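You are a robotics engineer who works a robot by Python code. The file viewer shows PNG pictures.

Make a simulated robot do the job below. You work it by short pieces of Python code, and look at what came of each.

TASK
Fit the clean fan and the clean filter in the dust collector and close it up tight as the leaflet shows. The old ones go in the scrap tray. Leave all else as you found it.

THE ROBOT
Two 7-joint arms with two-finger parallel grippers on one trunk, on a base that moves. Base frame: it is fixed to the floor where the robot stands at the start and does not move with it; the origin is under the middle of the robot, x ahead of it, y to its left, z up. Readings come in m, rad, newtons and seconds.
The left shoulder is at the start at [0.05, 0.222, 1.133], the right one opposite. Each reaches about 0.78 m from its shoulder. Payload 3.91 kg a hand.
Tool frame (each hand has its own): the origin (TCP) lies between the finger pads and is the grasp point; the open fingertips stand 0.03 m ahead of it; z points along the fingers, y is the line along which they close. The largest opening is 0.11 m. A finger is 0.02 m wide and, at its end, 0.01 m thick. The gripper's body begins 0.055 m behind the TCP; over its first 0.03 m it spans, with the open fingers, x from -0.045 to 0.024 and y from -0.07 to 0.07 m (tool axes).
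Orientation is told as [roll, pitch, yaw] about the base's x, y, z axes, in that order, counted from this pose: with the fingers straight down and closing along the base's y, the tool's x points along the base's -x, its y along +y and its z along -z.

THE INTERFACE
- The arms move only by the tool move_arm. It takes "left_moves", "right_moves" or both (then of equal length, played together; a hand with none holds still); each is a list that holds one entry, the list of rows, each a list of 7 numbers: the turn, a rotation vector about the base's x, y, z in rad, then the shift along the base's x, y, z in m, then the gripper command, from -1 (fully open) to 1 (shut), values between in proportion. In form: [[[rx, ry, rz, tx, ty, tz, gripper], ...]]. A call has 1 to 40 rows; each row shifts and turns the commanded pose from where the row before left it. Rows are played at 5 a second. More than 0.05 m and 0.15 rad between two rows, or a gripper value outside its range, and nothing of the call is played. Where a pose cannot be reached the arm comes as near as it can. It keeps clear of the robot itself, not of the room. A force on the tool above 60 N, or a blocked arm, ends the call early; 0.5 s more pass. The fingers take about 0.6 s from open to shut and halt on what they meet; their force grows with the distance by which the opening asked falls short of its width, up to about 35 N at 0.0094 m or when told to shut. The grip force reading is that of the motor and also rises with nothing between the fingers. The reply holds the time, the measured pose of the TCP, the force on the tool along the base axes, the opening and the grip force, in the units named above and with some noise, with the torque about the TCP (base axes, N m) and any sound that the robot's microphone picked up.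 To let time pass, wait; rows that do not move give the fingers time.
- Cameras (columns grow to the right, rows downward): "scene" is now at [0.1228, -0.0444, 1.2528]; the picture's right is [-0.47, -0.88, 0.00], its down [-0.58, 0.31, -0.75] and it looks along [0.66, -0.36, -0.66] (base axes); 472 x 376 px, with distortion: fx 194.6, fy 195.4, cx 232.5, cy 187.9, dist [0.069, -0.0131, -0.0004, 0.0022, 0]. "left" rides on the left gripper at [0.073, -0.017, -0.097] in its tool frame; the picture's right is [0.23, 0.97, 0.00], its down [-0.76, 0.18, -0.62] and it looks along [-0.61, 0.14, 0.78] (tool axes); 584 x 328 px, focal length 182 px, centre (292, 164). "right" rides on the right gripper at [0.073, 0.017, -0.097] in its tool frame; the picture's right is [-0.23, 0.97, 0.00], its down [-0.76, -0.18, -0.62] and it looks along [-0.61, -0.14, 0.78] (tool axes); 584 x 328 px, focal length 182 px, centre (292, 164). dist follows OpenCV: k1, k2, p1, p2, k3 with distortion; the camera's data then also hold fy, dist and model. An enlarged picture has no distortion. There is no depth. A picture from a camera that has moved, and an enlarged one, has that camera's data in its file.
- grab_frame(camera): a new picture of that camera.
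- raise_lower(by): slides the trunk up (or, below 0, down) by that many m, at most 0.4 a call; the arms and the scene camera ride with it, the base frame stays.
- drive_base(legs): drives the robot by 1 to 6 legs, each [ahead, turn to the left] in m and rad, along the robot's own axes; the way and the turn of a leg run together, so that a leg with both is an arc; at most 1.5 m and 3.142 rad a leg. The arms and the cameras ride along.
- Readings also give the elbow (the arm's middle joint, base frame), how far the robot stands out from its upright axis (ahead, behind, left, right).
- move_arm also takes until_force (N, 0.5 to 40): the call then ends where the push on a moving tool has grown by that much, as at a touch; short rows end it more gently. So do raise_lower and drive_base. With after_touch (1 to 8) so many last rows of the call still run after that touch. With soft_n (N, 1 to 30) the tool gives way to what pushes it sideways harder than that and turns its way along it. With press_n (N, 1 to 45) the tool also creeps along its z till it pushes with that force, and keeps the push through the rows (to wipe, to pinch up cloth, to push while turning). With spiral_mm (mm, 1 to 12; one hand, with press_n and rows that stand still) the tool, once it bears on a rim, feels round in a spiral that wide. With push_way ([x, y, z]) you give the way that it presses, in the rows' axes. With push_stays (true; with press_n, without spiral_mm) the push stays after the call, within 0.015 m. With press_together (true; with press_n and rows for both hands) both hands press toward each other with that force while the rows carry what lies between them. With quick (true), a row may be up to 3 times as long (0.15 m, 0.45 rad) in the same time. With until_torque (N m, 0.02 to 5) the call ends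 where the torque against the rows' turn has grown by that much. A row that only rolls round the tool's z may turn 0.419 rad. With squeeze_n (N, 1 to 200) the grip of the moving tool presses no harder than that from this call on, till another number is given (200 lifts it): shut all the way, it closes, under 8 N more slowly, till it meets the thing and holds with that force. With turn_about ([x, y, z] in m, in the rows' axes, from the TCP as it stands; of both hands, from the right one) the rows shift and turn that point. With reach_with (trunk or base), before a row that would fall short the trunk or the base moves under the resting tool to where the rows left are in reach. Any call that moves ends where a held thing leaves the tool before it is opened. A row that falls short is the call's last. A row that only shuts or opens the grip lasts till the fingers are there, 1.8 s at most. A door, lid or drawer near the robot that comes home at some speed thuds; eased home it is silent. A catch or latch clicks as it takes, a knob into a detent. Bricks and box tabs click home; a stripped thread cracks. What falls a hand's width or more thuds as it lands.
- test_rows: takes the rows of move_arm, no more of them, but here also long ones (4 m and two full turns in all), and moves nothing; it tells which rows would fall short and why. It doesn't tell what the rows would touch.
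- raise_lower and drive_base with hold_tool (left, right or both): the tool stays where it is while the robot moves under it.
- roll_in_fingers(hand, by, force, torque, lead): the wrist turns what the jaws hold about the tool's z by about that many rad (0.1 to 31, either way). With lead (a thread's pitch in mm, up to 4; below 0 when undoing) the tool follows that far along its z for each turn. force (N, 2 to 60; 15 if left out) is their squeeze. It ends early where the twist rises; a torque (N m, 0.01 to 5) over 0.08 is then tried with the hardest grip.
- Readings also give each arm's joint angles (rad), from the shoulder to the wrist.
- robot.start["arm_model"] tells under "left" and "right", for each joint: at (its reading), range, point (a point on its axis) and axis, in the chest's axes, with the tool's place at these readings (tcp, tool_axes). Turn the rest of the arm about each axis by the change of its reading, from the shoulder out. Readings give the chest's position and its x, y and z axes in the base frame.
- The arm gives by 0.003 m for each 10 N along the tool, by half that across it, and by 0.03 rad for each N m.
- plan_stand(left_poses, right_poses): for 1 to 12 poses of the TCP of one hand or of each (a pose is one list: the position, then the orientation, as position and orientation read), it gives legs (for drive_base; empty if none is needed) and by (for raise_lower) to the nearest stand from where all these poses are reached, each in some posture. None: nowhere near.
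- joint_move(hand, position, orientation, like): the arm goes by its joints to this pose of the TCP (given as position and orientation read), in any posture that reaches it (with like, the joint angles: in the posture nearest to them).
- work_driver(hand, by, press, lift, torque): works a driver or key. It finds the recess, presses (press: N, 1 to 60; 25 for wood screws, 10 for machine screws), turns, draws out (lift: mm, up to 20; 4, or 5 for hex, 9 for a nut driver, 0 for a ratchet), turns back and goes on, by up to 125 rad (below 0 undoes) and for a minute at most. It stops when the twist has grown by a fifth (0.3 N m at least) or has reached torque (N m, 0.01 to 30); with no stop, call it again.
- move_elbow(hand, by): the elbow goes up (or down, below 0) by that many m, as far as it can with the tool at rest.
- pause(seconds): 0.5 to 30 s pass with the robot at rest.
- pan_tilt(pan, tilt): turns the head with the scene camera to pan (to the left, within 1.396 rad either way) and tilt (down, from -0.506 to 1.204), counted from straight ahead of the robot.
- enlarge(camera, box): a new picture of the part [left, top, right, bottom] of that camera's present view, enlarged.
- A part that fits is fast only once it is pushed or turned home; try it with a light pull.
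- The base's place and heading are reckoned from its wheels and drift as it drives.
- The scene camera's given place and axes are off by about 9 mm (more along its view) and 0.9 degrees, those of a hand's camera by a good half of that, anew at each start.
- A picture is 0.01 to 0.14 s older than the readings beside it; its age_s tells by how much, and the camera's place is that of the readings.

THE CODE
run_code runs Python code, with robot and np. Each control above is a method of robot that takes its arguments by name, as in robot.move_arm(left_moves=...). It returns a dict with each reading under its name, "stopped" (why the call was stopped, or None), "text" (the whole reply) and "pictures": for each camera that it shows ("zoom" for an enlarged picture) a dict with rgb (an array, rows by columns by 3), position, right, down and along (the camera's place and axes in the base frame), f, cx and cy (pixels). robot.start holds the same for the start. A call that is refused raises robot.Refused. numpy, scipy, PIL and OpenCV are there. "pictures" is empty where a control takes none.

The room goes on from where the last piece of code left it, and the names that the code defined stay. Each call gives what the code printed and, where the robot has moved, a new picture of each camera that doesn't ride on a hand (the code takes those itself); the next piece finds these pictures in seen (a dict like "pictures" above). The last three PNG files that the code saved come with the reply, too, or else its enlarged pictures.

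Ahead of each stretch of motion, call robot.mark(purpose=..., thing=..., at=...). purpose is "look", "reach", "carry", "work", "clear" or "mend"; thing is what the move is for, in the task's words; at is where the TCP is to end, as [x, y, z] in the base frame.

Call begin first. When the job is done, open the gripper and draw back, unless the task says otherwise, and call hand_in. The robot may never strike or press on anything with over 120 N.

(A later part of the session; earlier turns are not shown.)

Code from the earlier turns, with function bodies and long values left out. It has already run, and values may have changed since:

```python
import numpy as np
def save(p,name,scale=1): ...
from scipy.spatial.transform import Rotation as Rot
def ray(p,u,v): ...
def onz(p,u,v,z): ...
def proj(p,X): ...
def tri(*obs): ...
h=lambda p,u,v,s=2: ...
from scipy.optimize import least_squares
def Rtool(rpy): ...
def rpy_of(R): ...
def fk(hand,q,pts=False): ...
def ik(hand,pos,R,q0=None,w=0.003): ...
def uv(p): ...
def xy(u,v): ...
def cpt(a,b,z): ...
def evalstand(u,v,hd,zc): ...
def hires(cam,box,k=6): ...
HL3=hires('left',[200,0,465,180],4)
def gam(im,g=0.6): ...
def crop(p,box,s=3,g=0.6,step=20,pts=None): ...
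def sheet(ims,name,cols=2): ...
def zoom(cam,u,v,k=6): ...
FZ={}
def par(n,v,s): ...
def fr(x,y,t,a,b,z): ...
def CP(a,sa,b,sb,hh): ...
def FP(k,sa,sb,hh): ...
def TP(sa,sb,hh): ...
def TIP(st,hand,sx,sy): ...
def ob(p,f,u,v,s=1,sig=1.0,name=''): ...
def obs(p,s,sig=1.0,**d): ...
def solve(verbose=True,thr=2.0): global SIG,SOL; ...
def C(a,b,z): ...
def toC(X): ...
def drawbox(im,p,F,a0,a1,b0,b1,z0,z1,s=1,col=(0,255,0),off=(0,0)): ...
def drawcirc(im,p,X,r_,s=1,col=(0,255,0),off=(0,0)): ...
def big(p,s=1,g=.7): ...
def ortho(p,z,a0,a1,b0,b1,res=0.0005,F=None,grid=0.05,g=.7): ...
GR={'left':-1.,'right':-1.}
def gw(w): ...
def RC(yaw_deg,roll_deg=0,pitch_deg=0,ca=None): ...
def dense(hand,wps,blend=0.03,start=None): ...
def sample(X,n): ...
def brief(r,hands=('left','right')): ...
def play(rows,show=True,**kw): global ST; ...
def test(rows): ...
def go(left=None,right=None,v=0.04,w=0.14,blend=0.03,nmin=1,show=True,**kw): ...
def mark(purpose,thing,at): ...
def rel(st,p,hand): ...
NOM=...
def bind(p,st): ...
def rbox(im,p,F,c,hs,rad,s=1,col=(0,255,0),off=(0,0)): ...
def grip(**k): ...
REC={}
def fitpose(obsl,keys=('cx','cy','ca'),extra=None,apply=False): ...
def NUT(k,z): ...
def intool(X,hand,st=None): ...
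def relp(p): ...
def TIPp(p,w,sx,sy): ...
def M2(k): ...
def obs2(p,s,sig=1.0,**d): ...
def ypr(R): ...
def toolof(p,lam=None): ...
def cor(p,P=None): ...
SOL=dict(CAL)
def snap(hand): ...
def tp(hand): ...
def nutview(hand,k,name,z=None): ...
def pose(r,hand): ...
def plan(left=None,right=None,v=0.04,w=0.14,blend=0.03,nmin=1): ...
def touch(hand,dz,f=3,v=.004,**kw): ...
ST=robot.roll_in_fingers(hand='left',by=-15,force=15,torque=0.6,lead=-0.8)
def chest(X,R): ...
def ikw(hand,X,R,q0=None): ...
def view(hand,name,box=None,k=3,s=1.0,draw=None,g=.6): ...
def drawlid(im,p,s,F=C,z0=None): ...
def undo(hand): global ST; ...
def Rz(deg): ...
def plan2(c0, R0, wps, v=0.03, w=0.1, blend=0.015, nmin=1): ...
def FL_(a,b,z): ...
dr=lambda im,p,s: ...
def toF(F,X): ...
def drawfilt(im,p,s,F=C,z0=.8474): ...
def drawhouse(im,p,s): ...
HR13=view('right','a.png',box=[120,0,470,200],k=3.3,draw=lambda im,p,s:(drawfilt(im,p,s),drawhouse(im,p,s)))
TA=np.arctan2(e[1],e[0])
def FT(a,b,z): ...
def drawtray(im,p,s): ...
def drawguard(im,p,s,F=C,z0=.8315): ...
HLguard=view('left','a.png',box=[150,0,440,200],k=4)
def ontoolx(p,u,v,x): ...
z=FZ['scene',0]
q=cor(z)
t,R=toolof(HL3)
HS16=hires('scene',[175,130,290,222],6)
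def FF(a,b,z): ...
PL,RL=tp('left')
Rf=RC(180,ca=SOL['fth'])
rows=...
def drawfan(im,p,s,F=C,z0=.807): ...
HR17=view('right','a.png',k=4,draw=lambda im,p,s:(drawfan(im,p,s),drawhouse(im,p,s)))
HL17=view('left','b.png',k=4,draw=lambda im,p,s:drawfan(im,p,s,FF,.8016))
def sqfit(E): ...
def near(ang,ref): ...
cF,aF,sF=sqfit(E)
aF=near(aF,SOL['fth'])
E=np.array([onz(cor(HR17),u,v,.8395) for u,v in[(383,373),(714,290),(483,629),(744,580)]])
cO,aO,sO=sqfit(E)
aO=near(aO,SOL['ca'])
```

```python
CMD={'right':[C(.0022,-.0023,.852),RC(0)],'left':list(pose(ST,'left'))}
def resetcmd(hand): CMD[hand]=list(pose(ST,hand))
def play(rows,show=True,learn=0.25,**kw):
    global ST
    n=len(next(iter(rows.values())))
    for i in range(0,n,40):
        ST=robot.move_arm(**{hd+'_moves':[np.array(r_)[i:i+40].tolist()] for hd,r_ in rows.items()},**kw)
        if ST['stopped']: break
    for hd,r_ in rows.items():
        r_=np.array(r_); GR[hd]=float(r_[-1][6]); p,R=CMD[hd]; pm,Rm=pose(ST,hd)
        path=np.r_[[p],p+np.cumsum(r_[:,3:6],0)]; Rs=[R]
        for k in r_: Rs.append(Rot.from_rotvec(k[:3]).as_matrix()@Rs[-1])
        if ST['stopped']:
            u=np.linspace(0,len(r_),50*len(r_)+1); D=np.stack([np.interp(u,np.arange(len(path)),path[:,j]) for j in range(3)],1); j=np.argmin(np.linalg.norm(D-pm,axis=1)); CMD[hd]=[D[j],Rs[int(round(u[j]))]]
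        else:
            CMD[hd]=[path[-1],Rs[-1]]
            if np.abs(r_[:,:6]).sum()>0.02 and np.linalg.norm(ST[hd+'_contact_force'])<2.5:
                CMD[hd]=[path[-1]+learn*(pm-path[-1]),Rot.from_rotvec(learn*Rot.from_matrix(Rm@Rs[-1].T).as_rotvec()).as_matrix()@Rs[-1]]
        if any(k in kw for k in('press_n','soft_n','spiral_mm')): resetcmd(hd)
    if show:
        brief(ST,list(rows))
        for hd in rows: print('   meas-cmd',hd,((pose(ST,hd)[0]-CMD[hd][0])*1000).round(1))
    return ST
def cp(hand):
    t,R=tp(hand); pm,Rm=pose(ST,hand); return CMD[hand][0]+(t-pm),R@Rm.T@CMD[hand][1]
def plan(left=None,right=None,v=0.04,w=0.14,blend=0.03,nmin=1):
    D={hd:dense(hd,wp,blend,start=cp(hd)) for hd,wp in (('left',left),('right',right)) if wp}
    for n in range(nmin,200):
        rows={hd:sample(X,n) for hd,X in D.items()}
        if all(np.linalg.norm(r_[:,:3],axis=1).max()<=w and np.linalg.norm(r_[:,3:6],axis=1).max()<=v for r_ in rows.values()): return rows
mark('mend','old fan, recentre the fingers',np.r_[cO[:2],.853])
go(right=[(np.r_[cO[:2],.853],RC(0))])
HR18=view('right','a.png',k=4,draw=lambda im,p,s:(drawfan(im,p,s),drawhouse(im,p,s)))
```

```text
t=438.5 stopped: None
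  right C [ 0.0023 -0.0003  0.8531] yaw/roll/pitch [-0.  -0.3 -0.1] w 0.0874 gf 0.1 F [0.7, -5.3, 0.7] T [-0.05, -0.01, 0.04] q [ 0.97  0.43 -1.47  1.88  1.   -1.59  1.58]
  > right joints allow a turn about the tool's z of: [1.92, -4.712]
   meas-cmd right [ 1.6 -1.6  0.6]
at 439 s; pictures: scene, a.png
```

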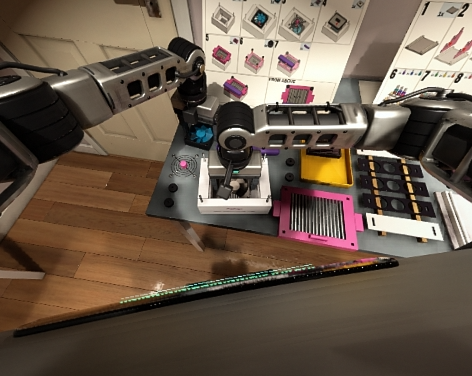

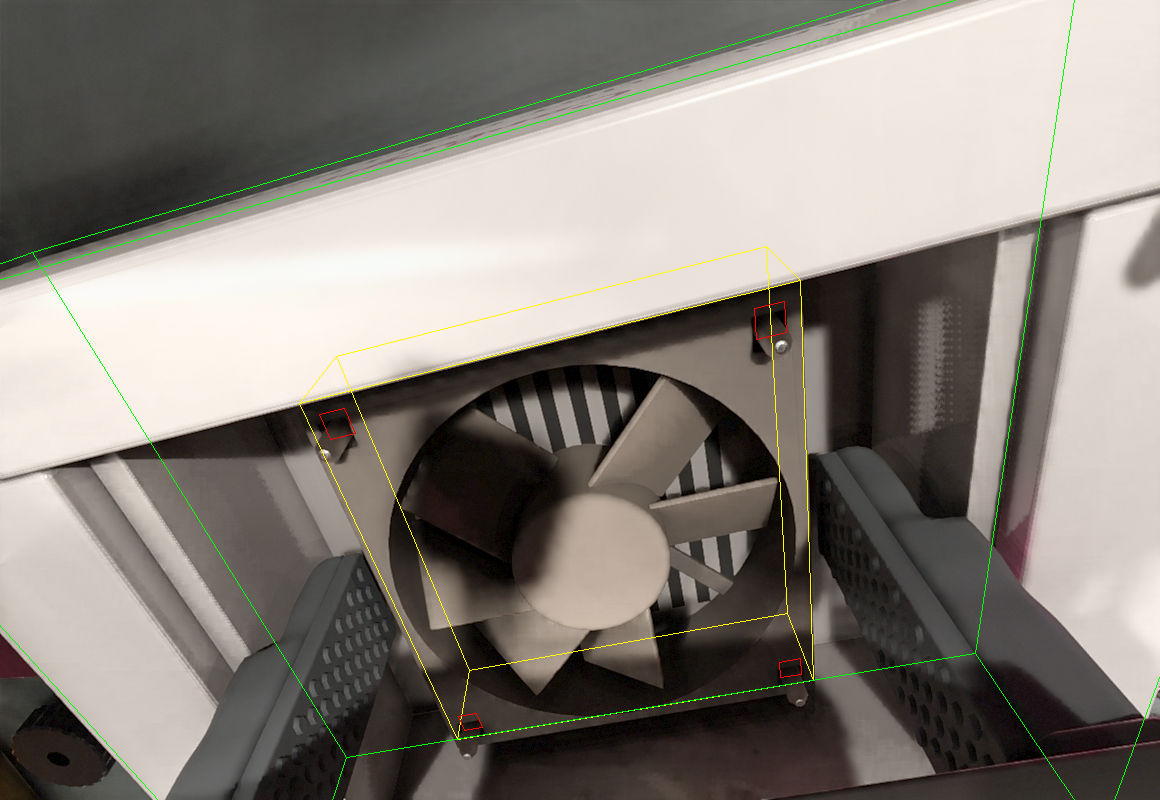

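```python
mark('reach','old fan (right) and clean fan (left)',np.r_[cO[:2],.853])
play({'right':np.array([[0,0,0,0,0,0,gw(.083)]]),'left':np.array([[0,0,0,0,0,.0025,gw(.086)]])},show=False)
grip(left=1,right=1,squeeze_n=20)
HLfan=view('left','b.png',k=4); REC['newfan_tab']=ST
mark('work','old fan',np.r_[cO[:2],.893])
play({'right':np.array([[0,0,0,0,0,.005,1]]*8)},until_force=12)
HR19=view('right','a.png',k=4,draw=lambda im,p,s:(drawhouse(im,p,s)))
```

```text
t=440.1 stopped: None
  left C [0.1841 0.1016 0.8495] yaw/roll/pitch [161.2   0.4  -0. ] w 0.0795 gf 17.0 F [-0.1, 0.3, -0.1] T [-0.02, 0.05, -0.01] q [ 1.22  0.04 -1.51  0.83 -1.87  1.37  0.32]
  right C [0.0014 0.0026 0.8511] yaw/roll/pitch [-0.1 -0.2  0. ] w 0.0791 gf 20.7 F [-0.9, -3.3, 0.4] T [-0.06, 0.02, 0.0] q [ 0.97  0.43 -1.47  1.88  1.   -1.59  1.58]
  > left_mean force: [-0.11, 0.04, -0.18]
  > right_mean force: [-0.63, -1.84, 0.26]
  > left joints allow a turn about the tool's z of: [3.316, -2.793]
  > right joints allow a turn about the tool's z of: [1.92, -4.712]
   meas-cmd left [ 0.3 -0.9  0.6]
   meas-cmd right [ 1.1  1.4 -1.4]
t=442.1 stopped: None
  right C [0.0001 0.0036 0.8921] yaw/roll/pitch [-0.1 -0.1  0. ] w 0.0791 gf 20.1 F [-0.2, 0.2, -0.6] T [0.02, -0.01, -0.02] q [ 1.02  0.43 -1.41  1.95  1.08 -1.67  1.61]
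  > right joints allow a turn about the tool's z of: [1.571, -4.712]
   meas-cmd right [-0.   1.9 -0.3]
at 442 s; pictures: scene, b.png, a.png
```

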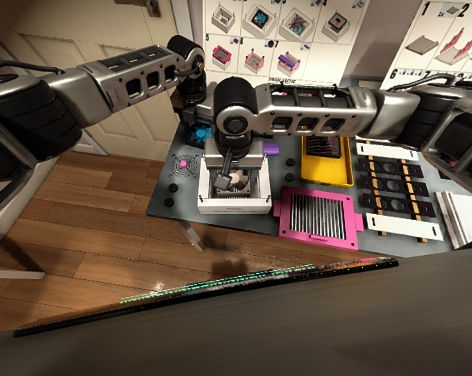

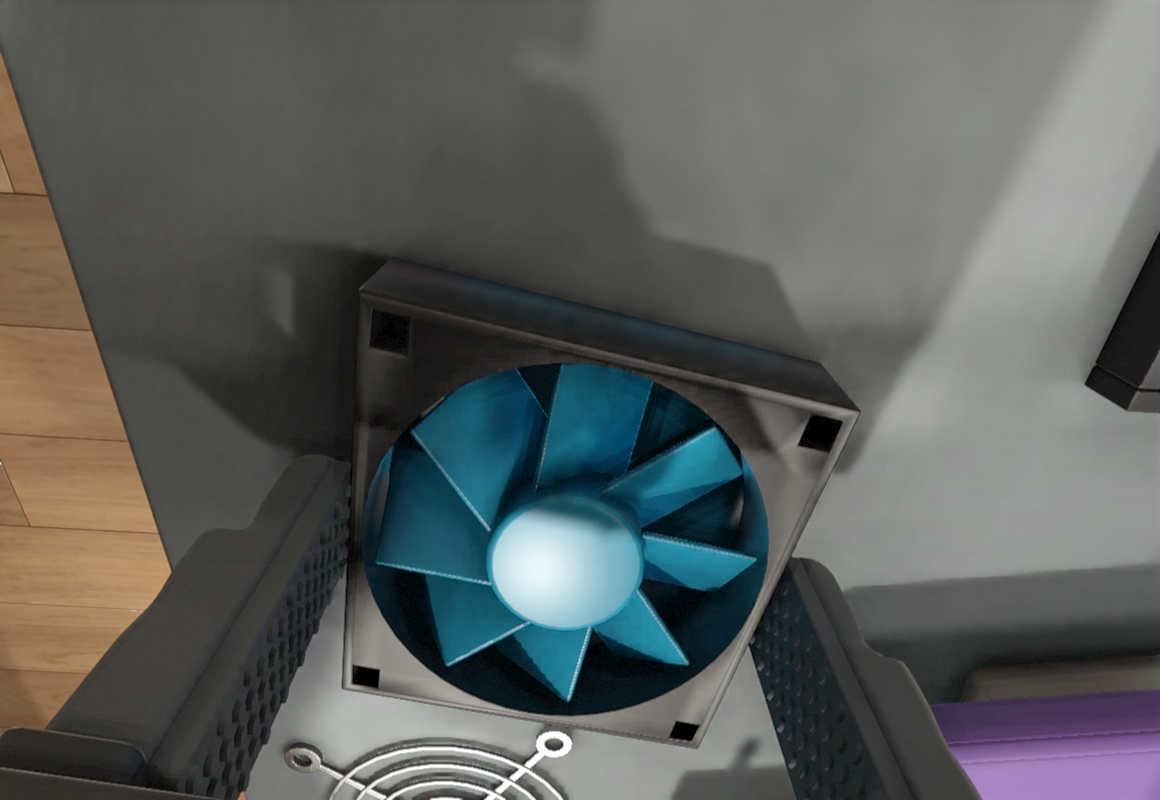

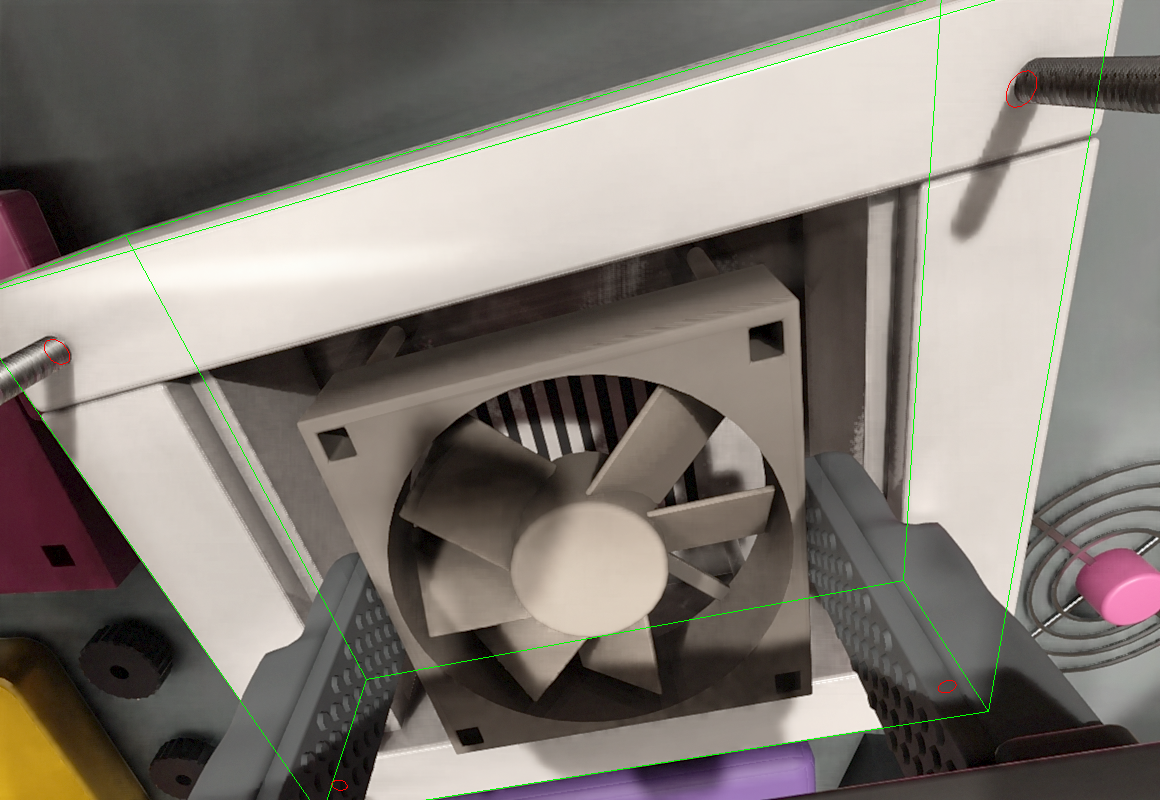

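```python
P,R=tp('right'); Rt=RC(0,ca=TA)
mark('carry','old fan',FT(-.065,0,.85))
go(right=[(np.r_[P[:2],.962],R),(FT(-.065,0,.955),Rt),(FT(-.065,0,.882),Rt)],v=.04,blend=.022)
def drawtray(im,p,s): drawbox(im,p,FT,-.117,.117,-.068,.068,.8016,.824,s,(0,255,0)); drawbox(im,p,FT,-.065-.04,-.065+.04,-.04,.04,.805,.805,s,(255,0,0))
B_=view('right','a.png',box=[60,0,520,220],k=2.5,draw=drawtray)
HS20=hires('scene',[175,130,290,222],6); im=big(HS20,1.7,.8); drawhouse(im,HS20,1.7); im.save('b.png')
S_=hires('scene',[280,90,380,200],4); im=big(S_,2,.6); drawtray(im,S_,2); im.save('c.png')
print(toF(FT,tp('right')[0]))
```

```text
t=445.0 stopped: None
  right C [ 0.0666 -0.2533  0.8823] yaw/roll/pitch [-9.8  0.2  0.3] w 0.0791 gf 20.2 F [0.0, -0.5, -0.9] T [0.0, -0.02, 0.0] q [ 0.92  1.2  -1.27  1.98  1.23 -1.38  1.11]
  > right joints allow a turn about the tool's z of: [1.92, -4.014]
   meas-cmd right [0.8 0.  0.3]
[-0.0638  0.0002  0.8822]
at 445 s; pictures: scene, a.png, b.png, c.png
```

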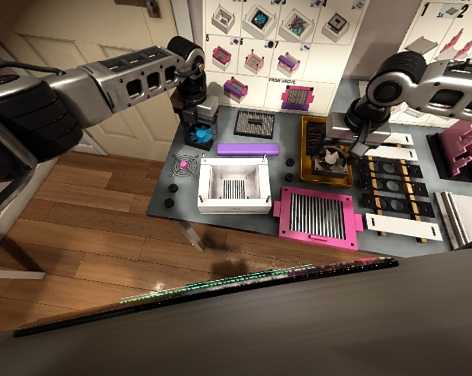

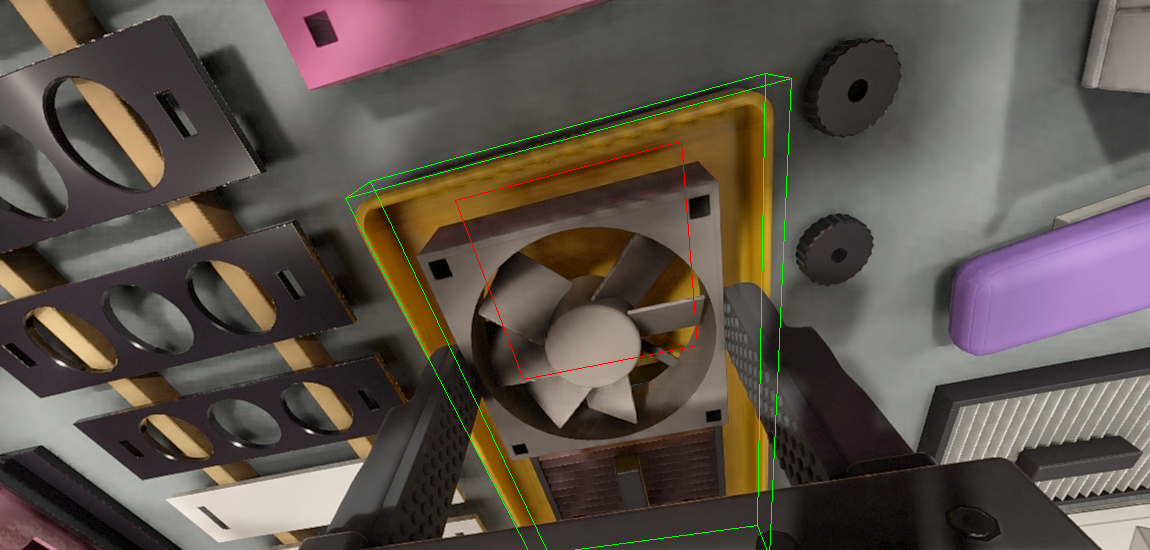

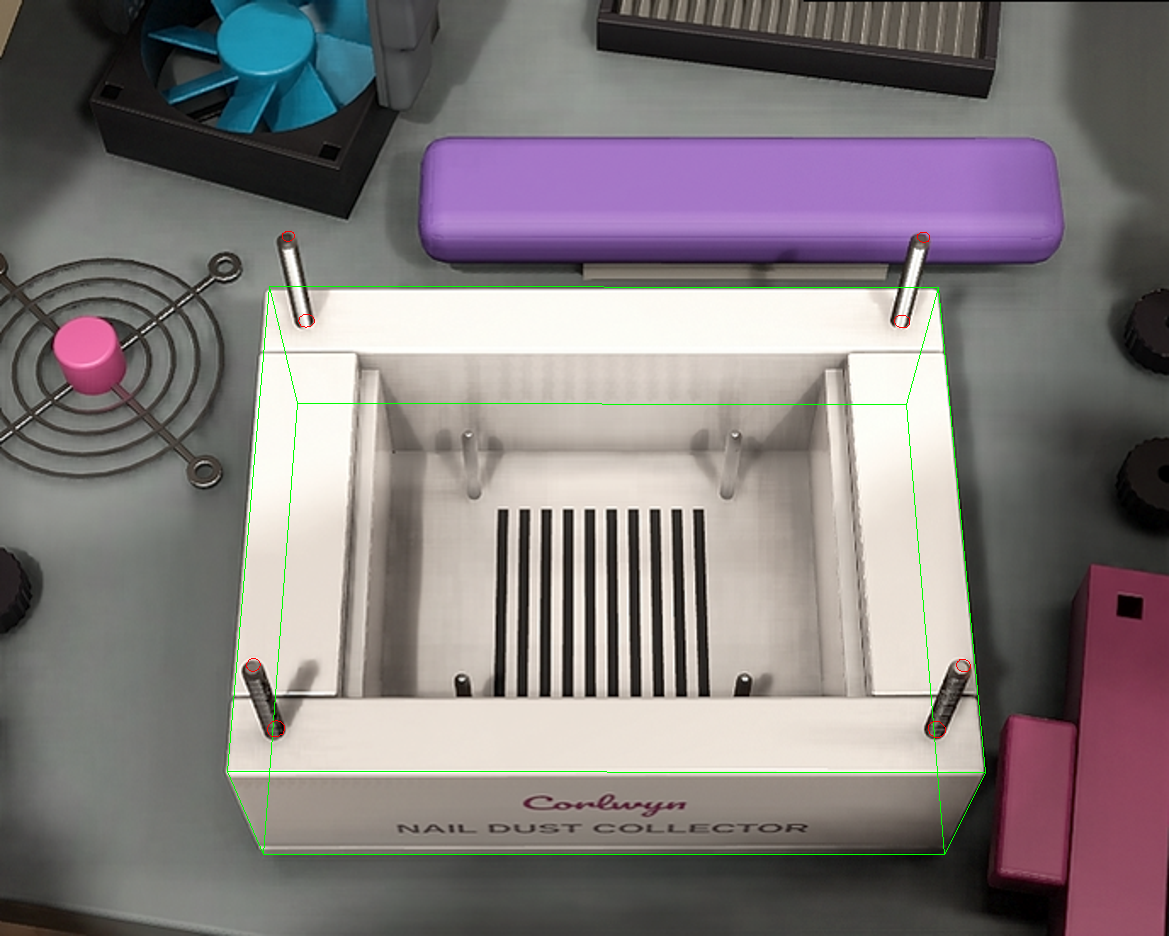

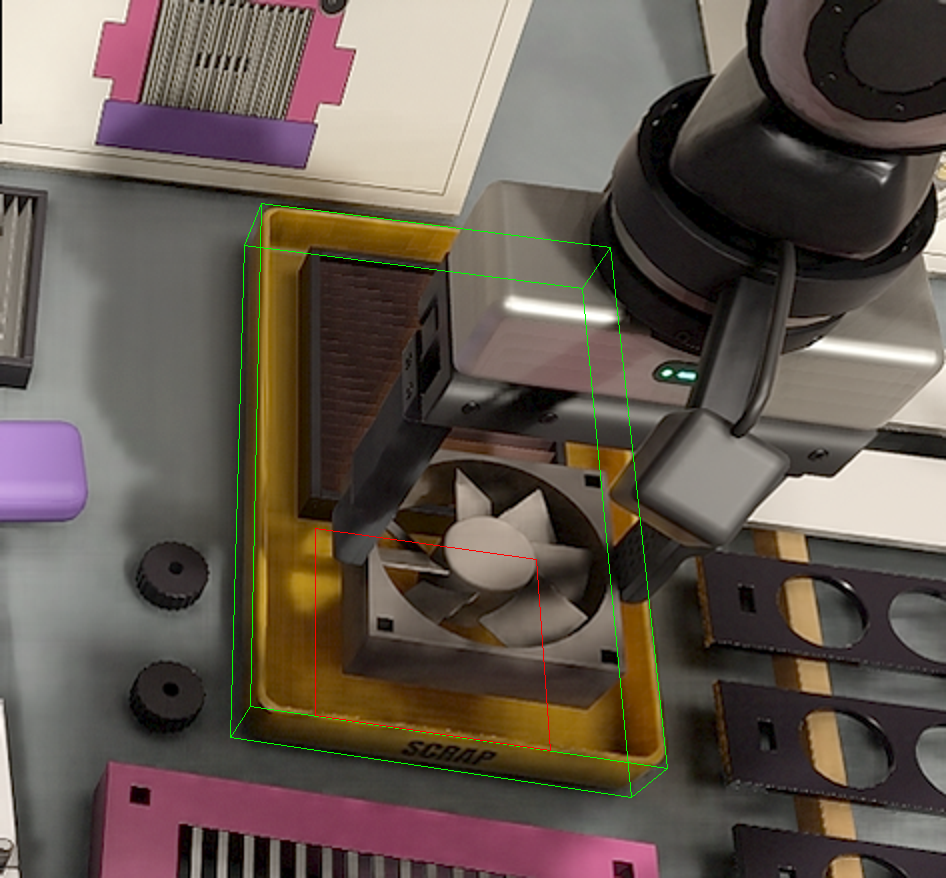

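```python
mark('carry','old fan',FT(-.065,0,.85))
play({'right':np.array([[0,0,0,0,0,-.012,1]]*2+[[0,0,0,0,0,-.004,1]]*4)},until_force=4)
mark('clear','old fan',tp('right')[0]+[0,0,.06])
grip(right=gw(.088),show=False)
def FI(a,b,z): return fr(SOL['tx'],SOL['ty'],SOL['tth'],a,b,z)
PL,RL=tp('left'); PR,RR=tp('right'); Rfi=RC(90,ca=SOL['tth'])
# clean fan in the left hand: hole centres in the tool frame
E=np.array([onz(cor(HLfan),u,v,.8259) for u,v in[(389,332),(820,433),(366,677),(684,730)]]); t,R=toolof(HLfan); FH=(E-t)@R; print(FH,FH.mean(0),sqfit(E))
mark('carry','clean fan',C(0,0,.9))
rows=plan(left=[(np.r_[PL[:2],.962],RL),(C(0,0,.96),RC(180)),(C(0,0,.9),RC(180))],right=[(PR+[0,0,.065],RR),(FI(-.04,-.04,.93),RC(50),gw(.05)),(FI(0,0,.905),Rfi,gw(.032)),(FI(0,0,.885),Rfi)],v=.035,blend=.02); test(rows)
```

```text
t=447.0 stopped: stopped in row 5 (right hand): the force on the tool changed by as much as was asked; the commanded pose now lies on the row's line, as far along as the tool got
  right C [ 0.066  -0.2519  0.8541] yaw/roll/pitch [-9.9  0.   0.3] w 0.0791 gf 20.7 F [-0.8, 0.0, 1.2] T [-0.05, -0.04, 0.02] q [ 0.87  1.17 -1.3   1.94  1.18 -1.32  1.11]
  > right joints allow a turn about the tool's z of: [1.92, -4.189]
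  > stopped in row 5 (right hand): the force on the tool changed by as much as was asked; the commanded pose now lies on the row's line, as far along as the tool got
   meas-cmd right [ 0.4  1.5 -0. ]
[[ 0.0354 -0.035   0.0239]
 [ 0.0356  0.0346  0.0235]
 [-0.0345 -0.0346  0.024 ]
 [-0.0337  0.0348  0.0236]] [ 0.0007 -0.0001  0.0237] (array([ 0.751 , -0.3706,  0.8259]), np.float64(-0.4548927534850796), np.float64(0.034782968032485706))
16 rows: every row is in reach
at 448 s; pictures: scene
```

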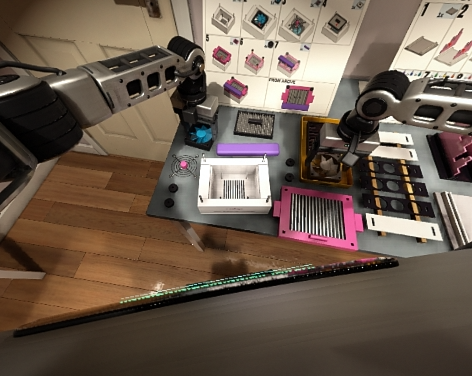

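```python
play(rows)
def drawpins(im,p,s):
    for sa in(1,-1):
        for sb in(1,-1): drawcirc(im,p,C(sa*.0352,sb*.0352,.8395),.0007,s,(255,0,0)); drawcirc(im,p,C(sa*.0352,sb*.0352,.807),.0016,s,(255,0,255))
HL21=view('left','a.png',box=[120,0,470,200],k=3.3,draw=lambda im,p,s:(drawpins(im,p,s),drawhouse(im,p,s)))
HR21=view('right','b.png',box=[120,0,470,200],k=3.3,draw=lambda im,p,s:drawfilt(im,p,s,FI,.8016))
HS21=hires('scene',[175,120,370,222],5); im=big(HS21,1.3,.7); drawhouse(im,HS21,1.3); drawpins(im,HS21,1.3); im.save('c.png')
```

```text
t=451.5 stopped: None
  left C [-0.0008  0.0026  0.8984] yaw/roll/pitch [179.9  -0.3  -0.1] w 0.0791 gf 20.7 F [-0.5, 0.3, -1.1] T [0.01, 0.0, 0.0] q [ 1.19  0.14 -1.57  1.73 -1.96  1.57  1.43]
  right C [ 0.2357 -0.0662  0.8853] yaw/roll/pitch [81.6 -0.   0.2] w 0.0322 gf 0.1 F [0.8, -0.6, 0.3] T [0.02, 0.03, 0.02] q [ 1.23  0.34 -1.37  0.98  1.26 -1.47 -0.63]
  > left joints allow a turn about the tool's z of: [4.538, -1.92]
  > right joints allow a turn about the tool's z of: [3.665, -2.269]
   meas-cmd left [-0.7  1.9 -1.1]
   meas-cmd right [-0.5  1.1 -0. ]
at 451 s; pictures: scene, a.png, b.png, c.png
```

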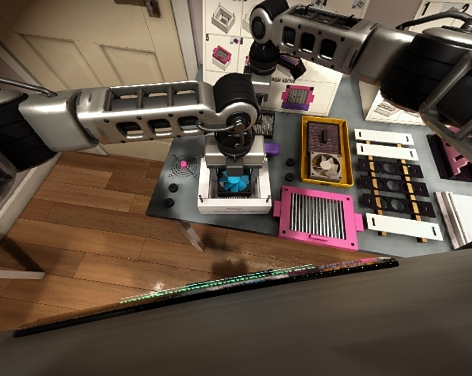

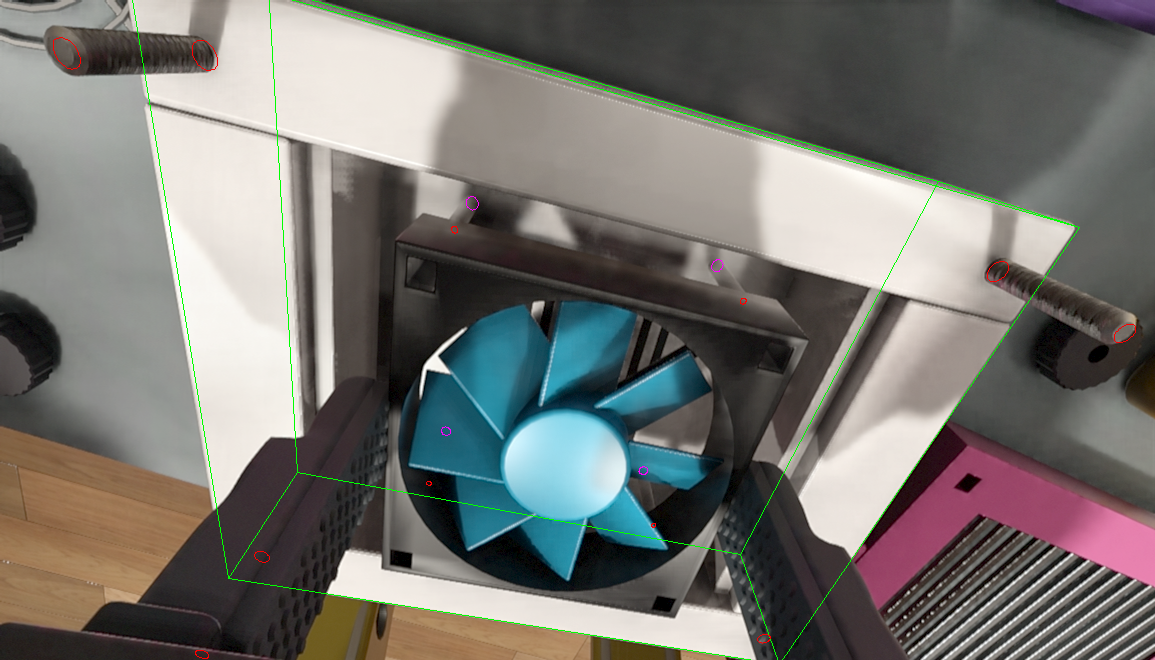

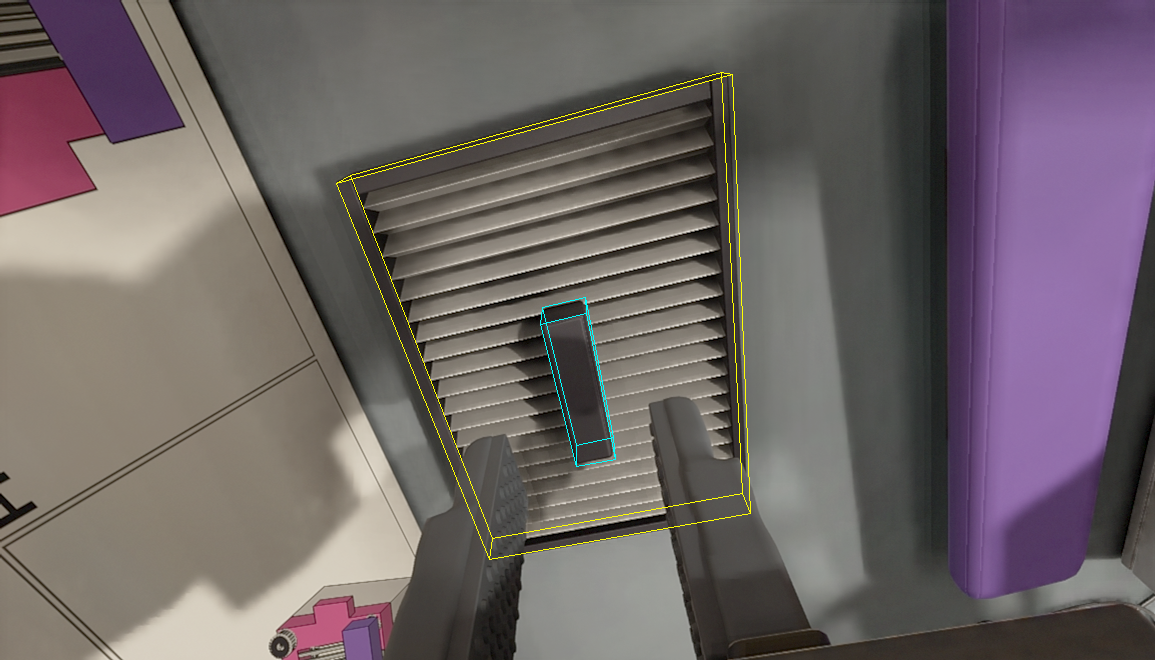

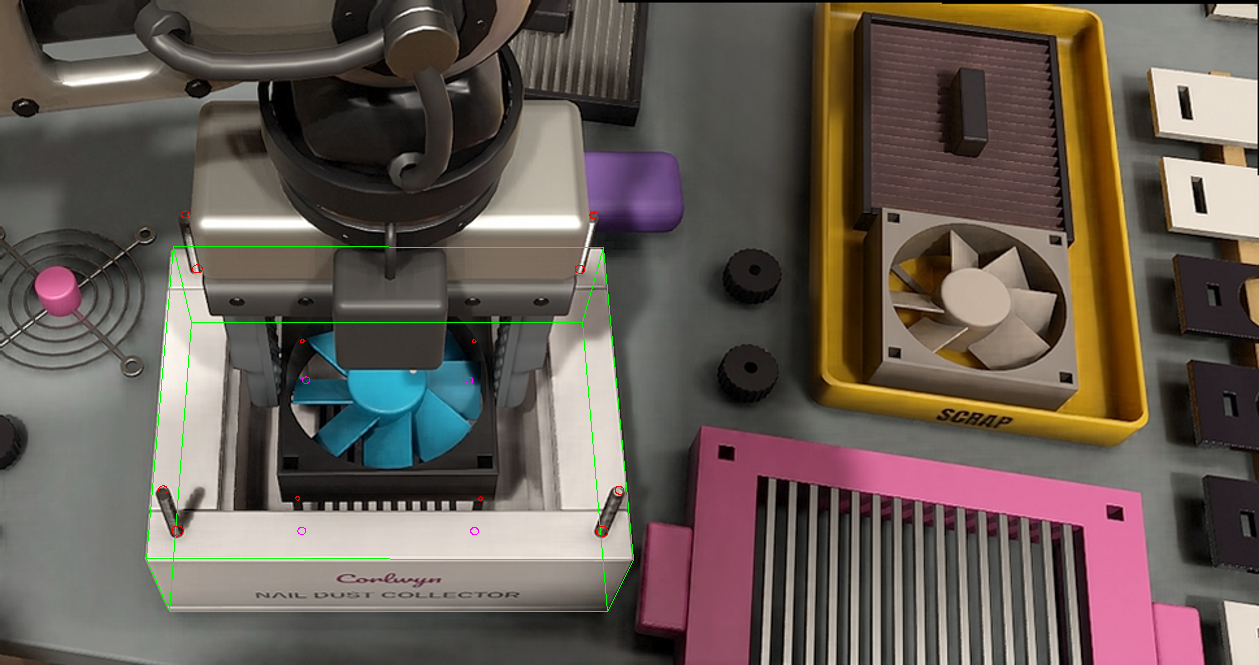

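```python
def localfit(p,pairs,s=1,st=.0015,sr=.004,sig=1.5):
    # correct the pose of camera p from known points; returns corrected picture dict and tool pose
    q0=cor(p); Rc0=np.array([q0['right'],q0['down'],q0['along']]).T; piv=toolof(p)[0] if p['cam'] in NOM else q0['position']
    def mk(x):
        Rr=Rot.from_rotvec(x[3:]).as_matrix(); q=dict(q0); Rc=Rr@Rc0; q.update(position=piv+x[:3]+Rr@(q0['position']-piv),right=Rc[:,0],down=Rc[:,1],along=Rc[:,2]); return q,Rr
    X=np.array([a for a,_ in pairs]); U=np.array([b for _,b in pairs])/s
    so=least_squares(lambda x:np.r_[((proj(mk(x)[0],X)-U)/sig).ravel(),x[:3]/st,x[3:]/sr],np.zeros(6),x_scale=.001)
    q,Rr=mk(so.x); print('local corr mm',(so.x[:3]*1000).round(2),'deg',np.degrees(so.x[3:]).round(2),'res px',(so.fun[:-6]*sig).round(1))
    return q,((piv+so.x[:3],Rr@toolof(p)[1]) if p['cam'] in NOM else None)
sheet([crop(HL21,(20,0,260,120),2.4,.7),crop(HL21,(915,200,1155,360),2.4,.7),crop(HL21,(380,170,620,330),2.4,.5),crop(HL21,(640,230,880,390),2.4,.5)],'a.png')
crop(HS21,(195,310,410,420),5,.5).save('b.png')
```

```text
at 451 s; pictures: a.png, b.png
```

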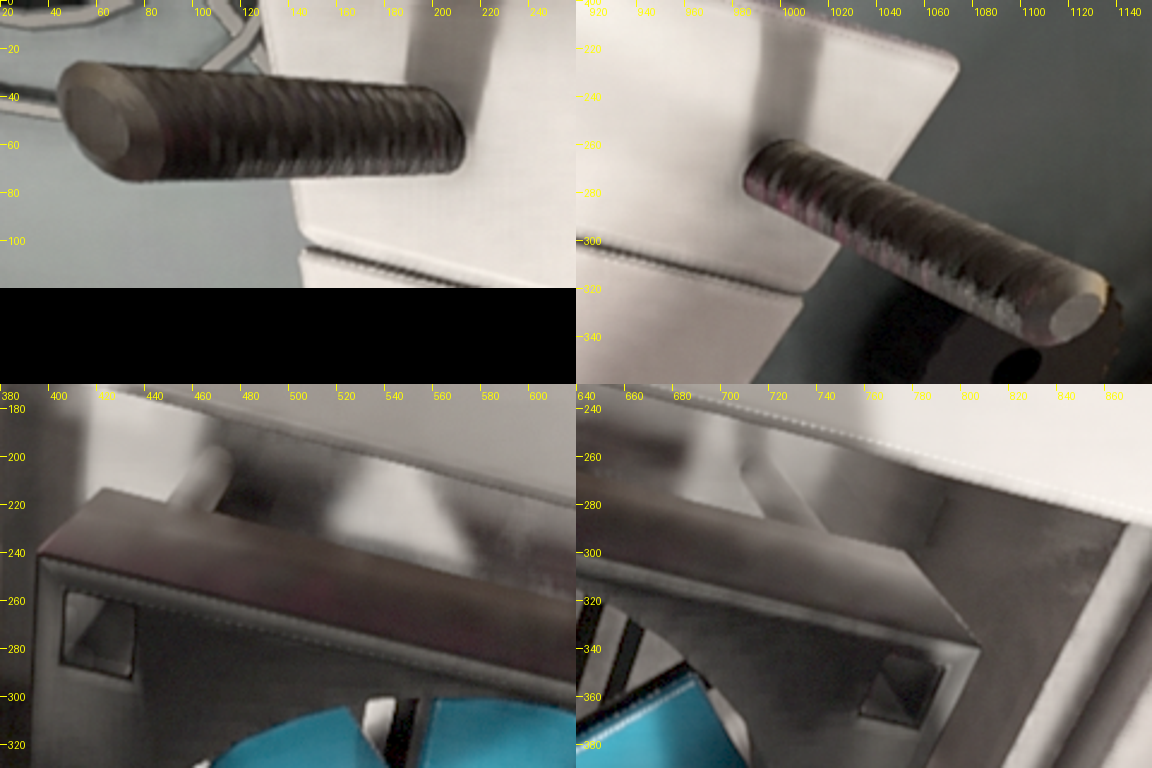

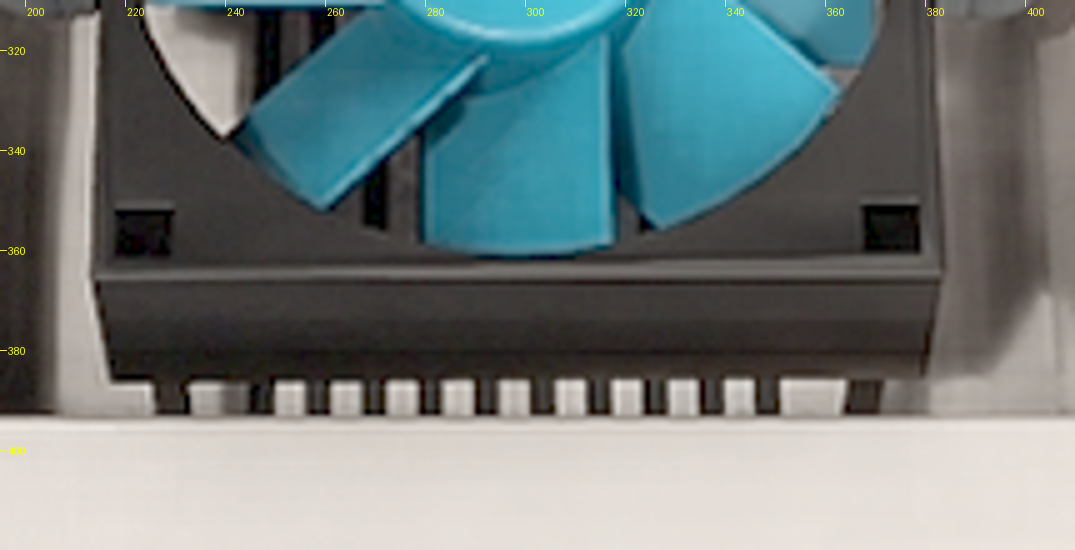

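```python
q,(t,R)=localfit(HL21,[(NUT('BL',.8955),(62,50)),(NUT('BL',.8594),(203,54)),(NUT('BR',.8955),(1123,331)),(NUT('BR',.8594),(996,270)),(C(.0352,.0352,.807),(471,203)),(C(.0352,-.0352,.807),(715,264)),(C(.0678,-.0875,.8594),(1078,225))])
print(toC(t),ypr(R))
E=np.array([onz(q,u,v,t[2]-.0237) for u,v in[(421,274.5),(775.5,357),(401,558),(663,604)]]); c,an,sz=sqfit(E); print('hand cam',toC(c),np.degrees(near(an,SOL['ca'])-SOL['ca']),sz)
qs=cor(HS21); E=np.array([onz(qs,u,v,t[2]-.0237) for u,v in[(223.6,356.5),(373.2,355.4)]]); print('scene holes',[toC(e) for e in E])
print('scene pins',[toC(onz(qs,u,389.5,.8365)) for u in(229.3,367.7)])
print('cmd',toC(cp('left')[0]),'blend',toC(tp('left')[0]))
```

```text
local corr mm [-0.31 -0.46  0.07] deg [ 0.01 -0.07 -0.04] res px [ 0.6  0.3 -1.  -0.3 -0.1 -0.2  0.1 -0.4 -0.4 -0.7  0.9  0.7 -0.1  0.6]
[-0.0012  0.0008  0.8989] [179.9595  -0.2654  -0.2086]
hand cam [-0.0002  0.0008  0.8752] -0.06966754833989497 0.03475015620252896
scene holes [array([-0.0374,  0.0358,  0.8752]), array([-0.0367, -0.0341,  0.8752])]
scene pins [array([-0.0372,  0.0351,  0.8365]), array([-0.0371, -0.0343,  0.8365])]
cmd [ 0.     -0.0004  0.8999] blend [-0.0009  0.0013  0.8988]
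at 451 s; pictures: none, as the robot has not moved
```

```python
mark('work','clean fan',C(0,0,.855))
d=C(0,-.0003,0)-C(0,0,0)
play({'left':np.array([[0,0,0,d[0],d[1],-.005,1]]+[[0,0,0,0,0,-.005,1]]*9)},until_force=5)
print(toC(tp('left')[0]))
HL22=view('left','a.png',box=[120,0,470,200],k=3.3,draw=lambda im,p,s:(drawpins(im,p,s),drawhouse(im,p,s)),g=.5)
```

```text
t=454.1 stopped: stopped in row 10 (left hand): the force on the tool changed by as much as was asked; the commanded pose now lies on the row's line, as far along as the tool got
  left C [ 0.0002 -0.0003  0.8568] yaw/roll/pitch [179.9   0.3   0.1] w 0.0791 gf 20.5 F [0.1, 4.6, 0.8] T [-0.01, -0.04, -0.06] q [ 1.13  0.12 -1.63  1.65 -2.02  1.5   1.4 ]
  > left joints allow a turn about the tool's z of: [4.538, -2.094]
  > stopped in row 10 (left hand): the force on the tool changed by as much as was asked; the commanded pose now lies on the row's line, as far along as the tool got
   meas-cmd left [-0.1 -0.8 -0. ]
[-0.0006 -0.0009  0.8568]
at 454 s; pictures: scene, a.png
```

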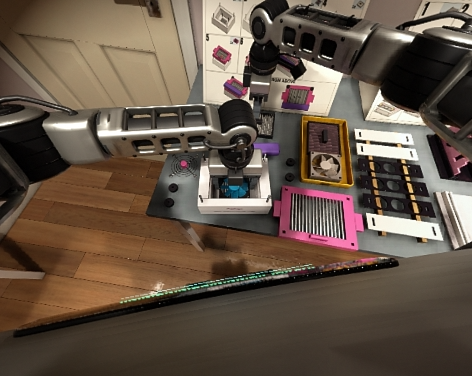

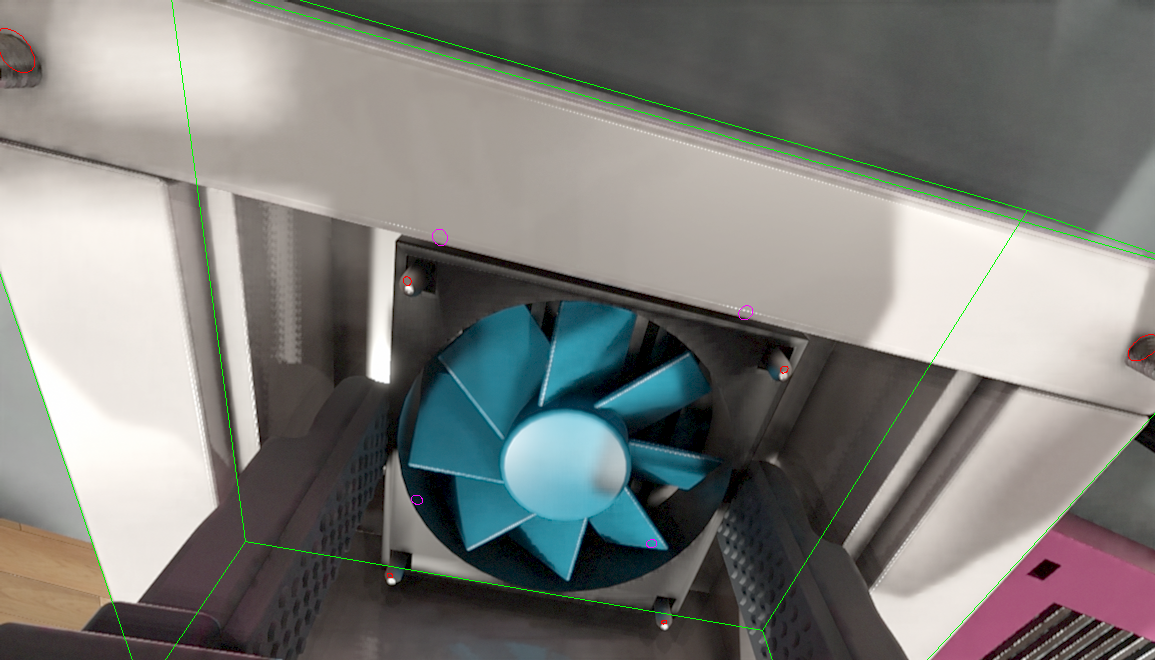

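```python
d=C(0,.0008,0)-C(0,0,0)
play({'left':np.array([[0,0,0,d[0],d[1],-.0015,1]]+[[0,0,0,0,0,-.0015,1]]*2+[[0,0,0,0,0,0,1]]*2)},until_force=8)
print(toC(tp('left')[0]))
HL22=view('left','a.png',box=[120,0,470,200],k=3.3,draw=lambda im,p,s:(drawpins(im,p,s),drawfan(im,p,s)),g=.5)
```

```text
t=455.4 stopped: stopped in row 4 (left hand): the force on the tool changed by as much as was asked; the commanded pose now lies on the row's line, as far along as the tool got
  left C [ 0.0002 -0.0003  0.8568] yaw/roll/pitch [179.9   0.2   0.1] w 0.0791 gf 20.9 F [0.6, 1.2, 1.6] T [-0.07, -0.07, -0.03] q [ 1.13  0.12 -1.63  1.65 -2.02  1.5   1.4 ]
  > left joints allow a turn about the tool's z of: [4.363, -2.094]
  > stopped in row 4 (left hand): the force on the tool changed by as much as was asked; the commanded pose now lies on the row's line, as far along as the tool got
   meas-cmd left [-0.1 -0.8 -0. ]
[-0.0007 -0.0009  0.8568]
at 455 s; pictures: scene, a.png
```

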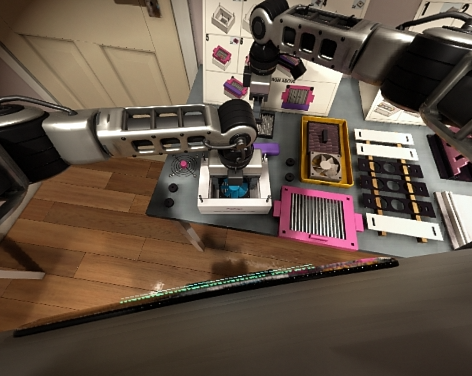

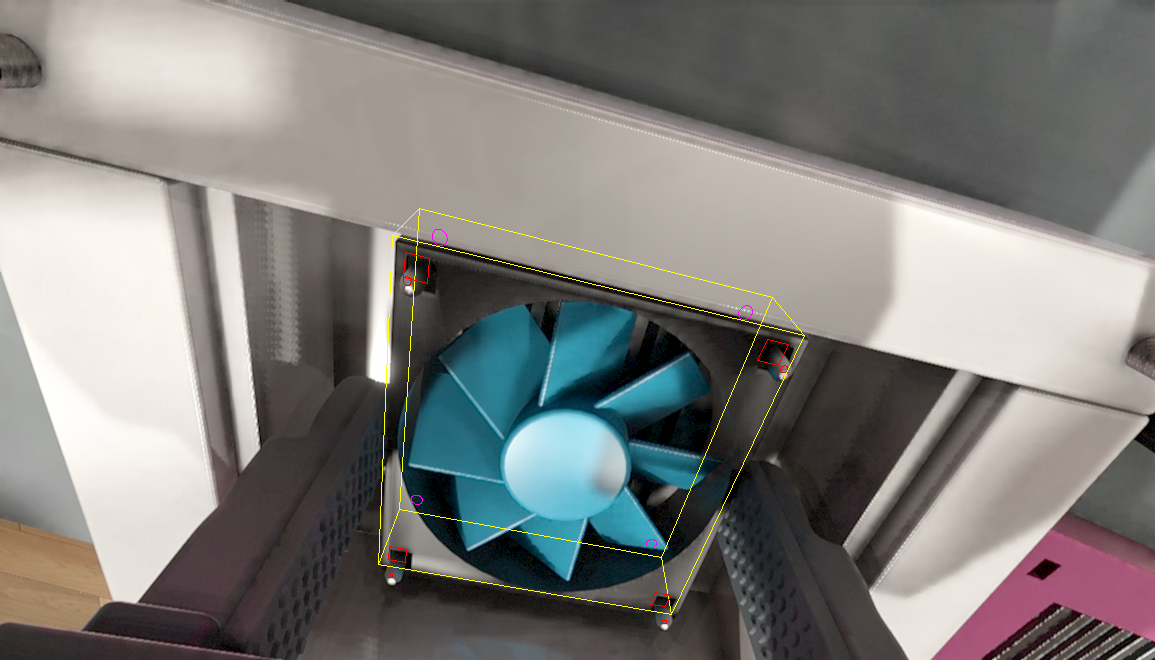

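```python
mark('clear','clean fan',C(0,0,.94))
grip(left=gw(.0845),show=False)
PL,RL=tp('left'); Pg,Rg=pose(REC['guard_down'],'left')
mark('reach','fan guard',Pg+[0,0,.035])
go(left=[(np.r_[PL[:2],.90],RL),(np.r_[PL[:2],.945],RL,gw(.07)),(C(.05,.09,.945),RC(145),gw(.04)),(np.r_[Pg[:2],.92],Rg,gw(.032)),(np.r_[Pg[:2],.872],Rg)],v=.035,blend=.015)
HS23=hires('scene',[175,130,290,222],6)
sheet([crop(HS16,(245,225,465,425),2.6,.6),crop(HS23,(245,225,465,425),2.6,.45)],'b.png')
HL23=view('left','a.png',k=4)
```

```text
t=459.6 stopped: None
  left C [0.0826 0.1453 0.8698] yaw/roll/pitch [120.3   0.6   0.1] w 0.0319 gf 0.2 F [0.1, 0.9, -0.3] T [-0.05, 0.01, -0.02] q [ 1.24  0.45 -1.6   1.57 -1.87  1.41 -0.05]
  > left joints allow a turn about the tool's z of: [2.967, -3.142]
   meas-cmd left [ 0.4 -1.5 -1.7]
at 460 s; pictures: scene, b.png, a.png
```

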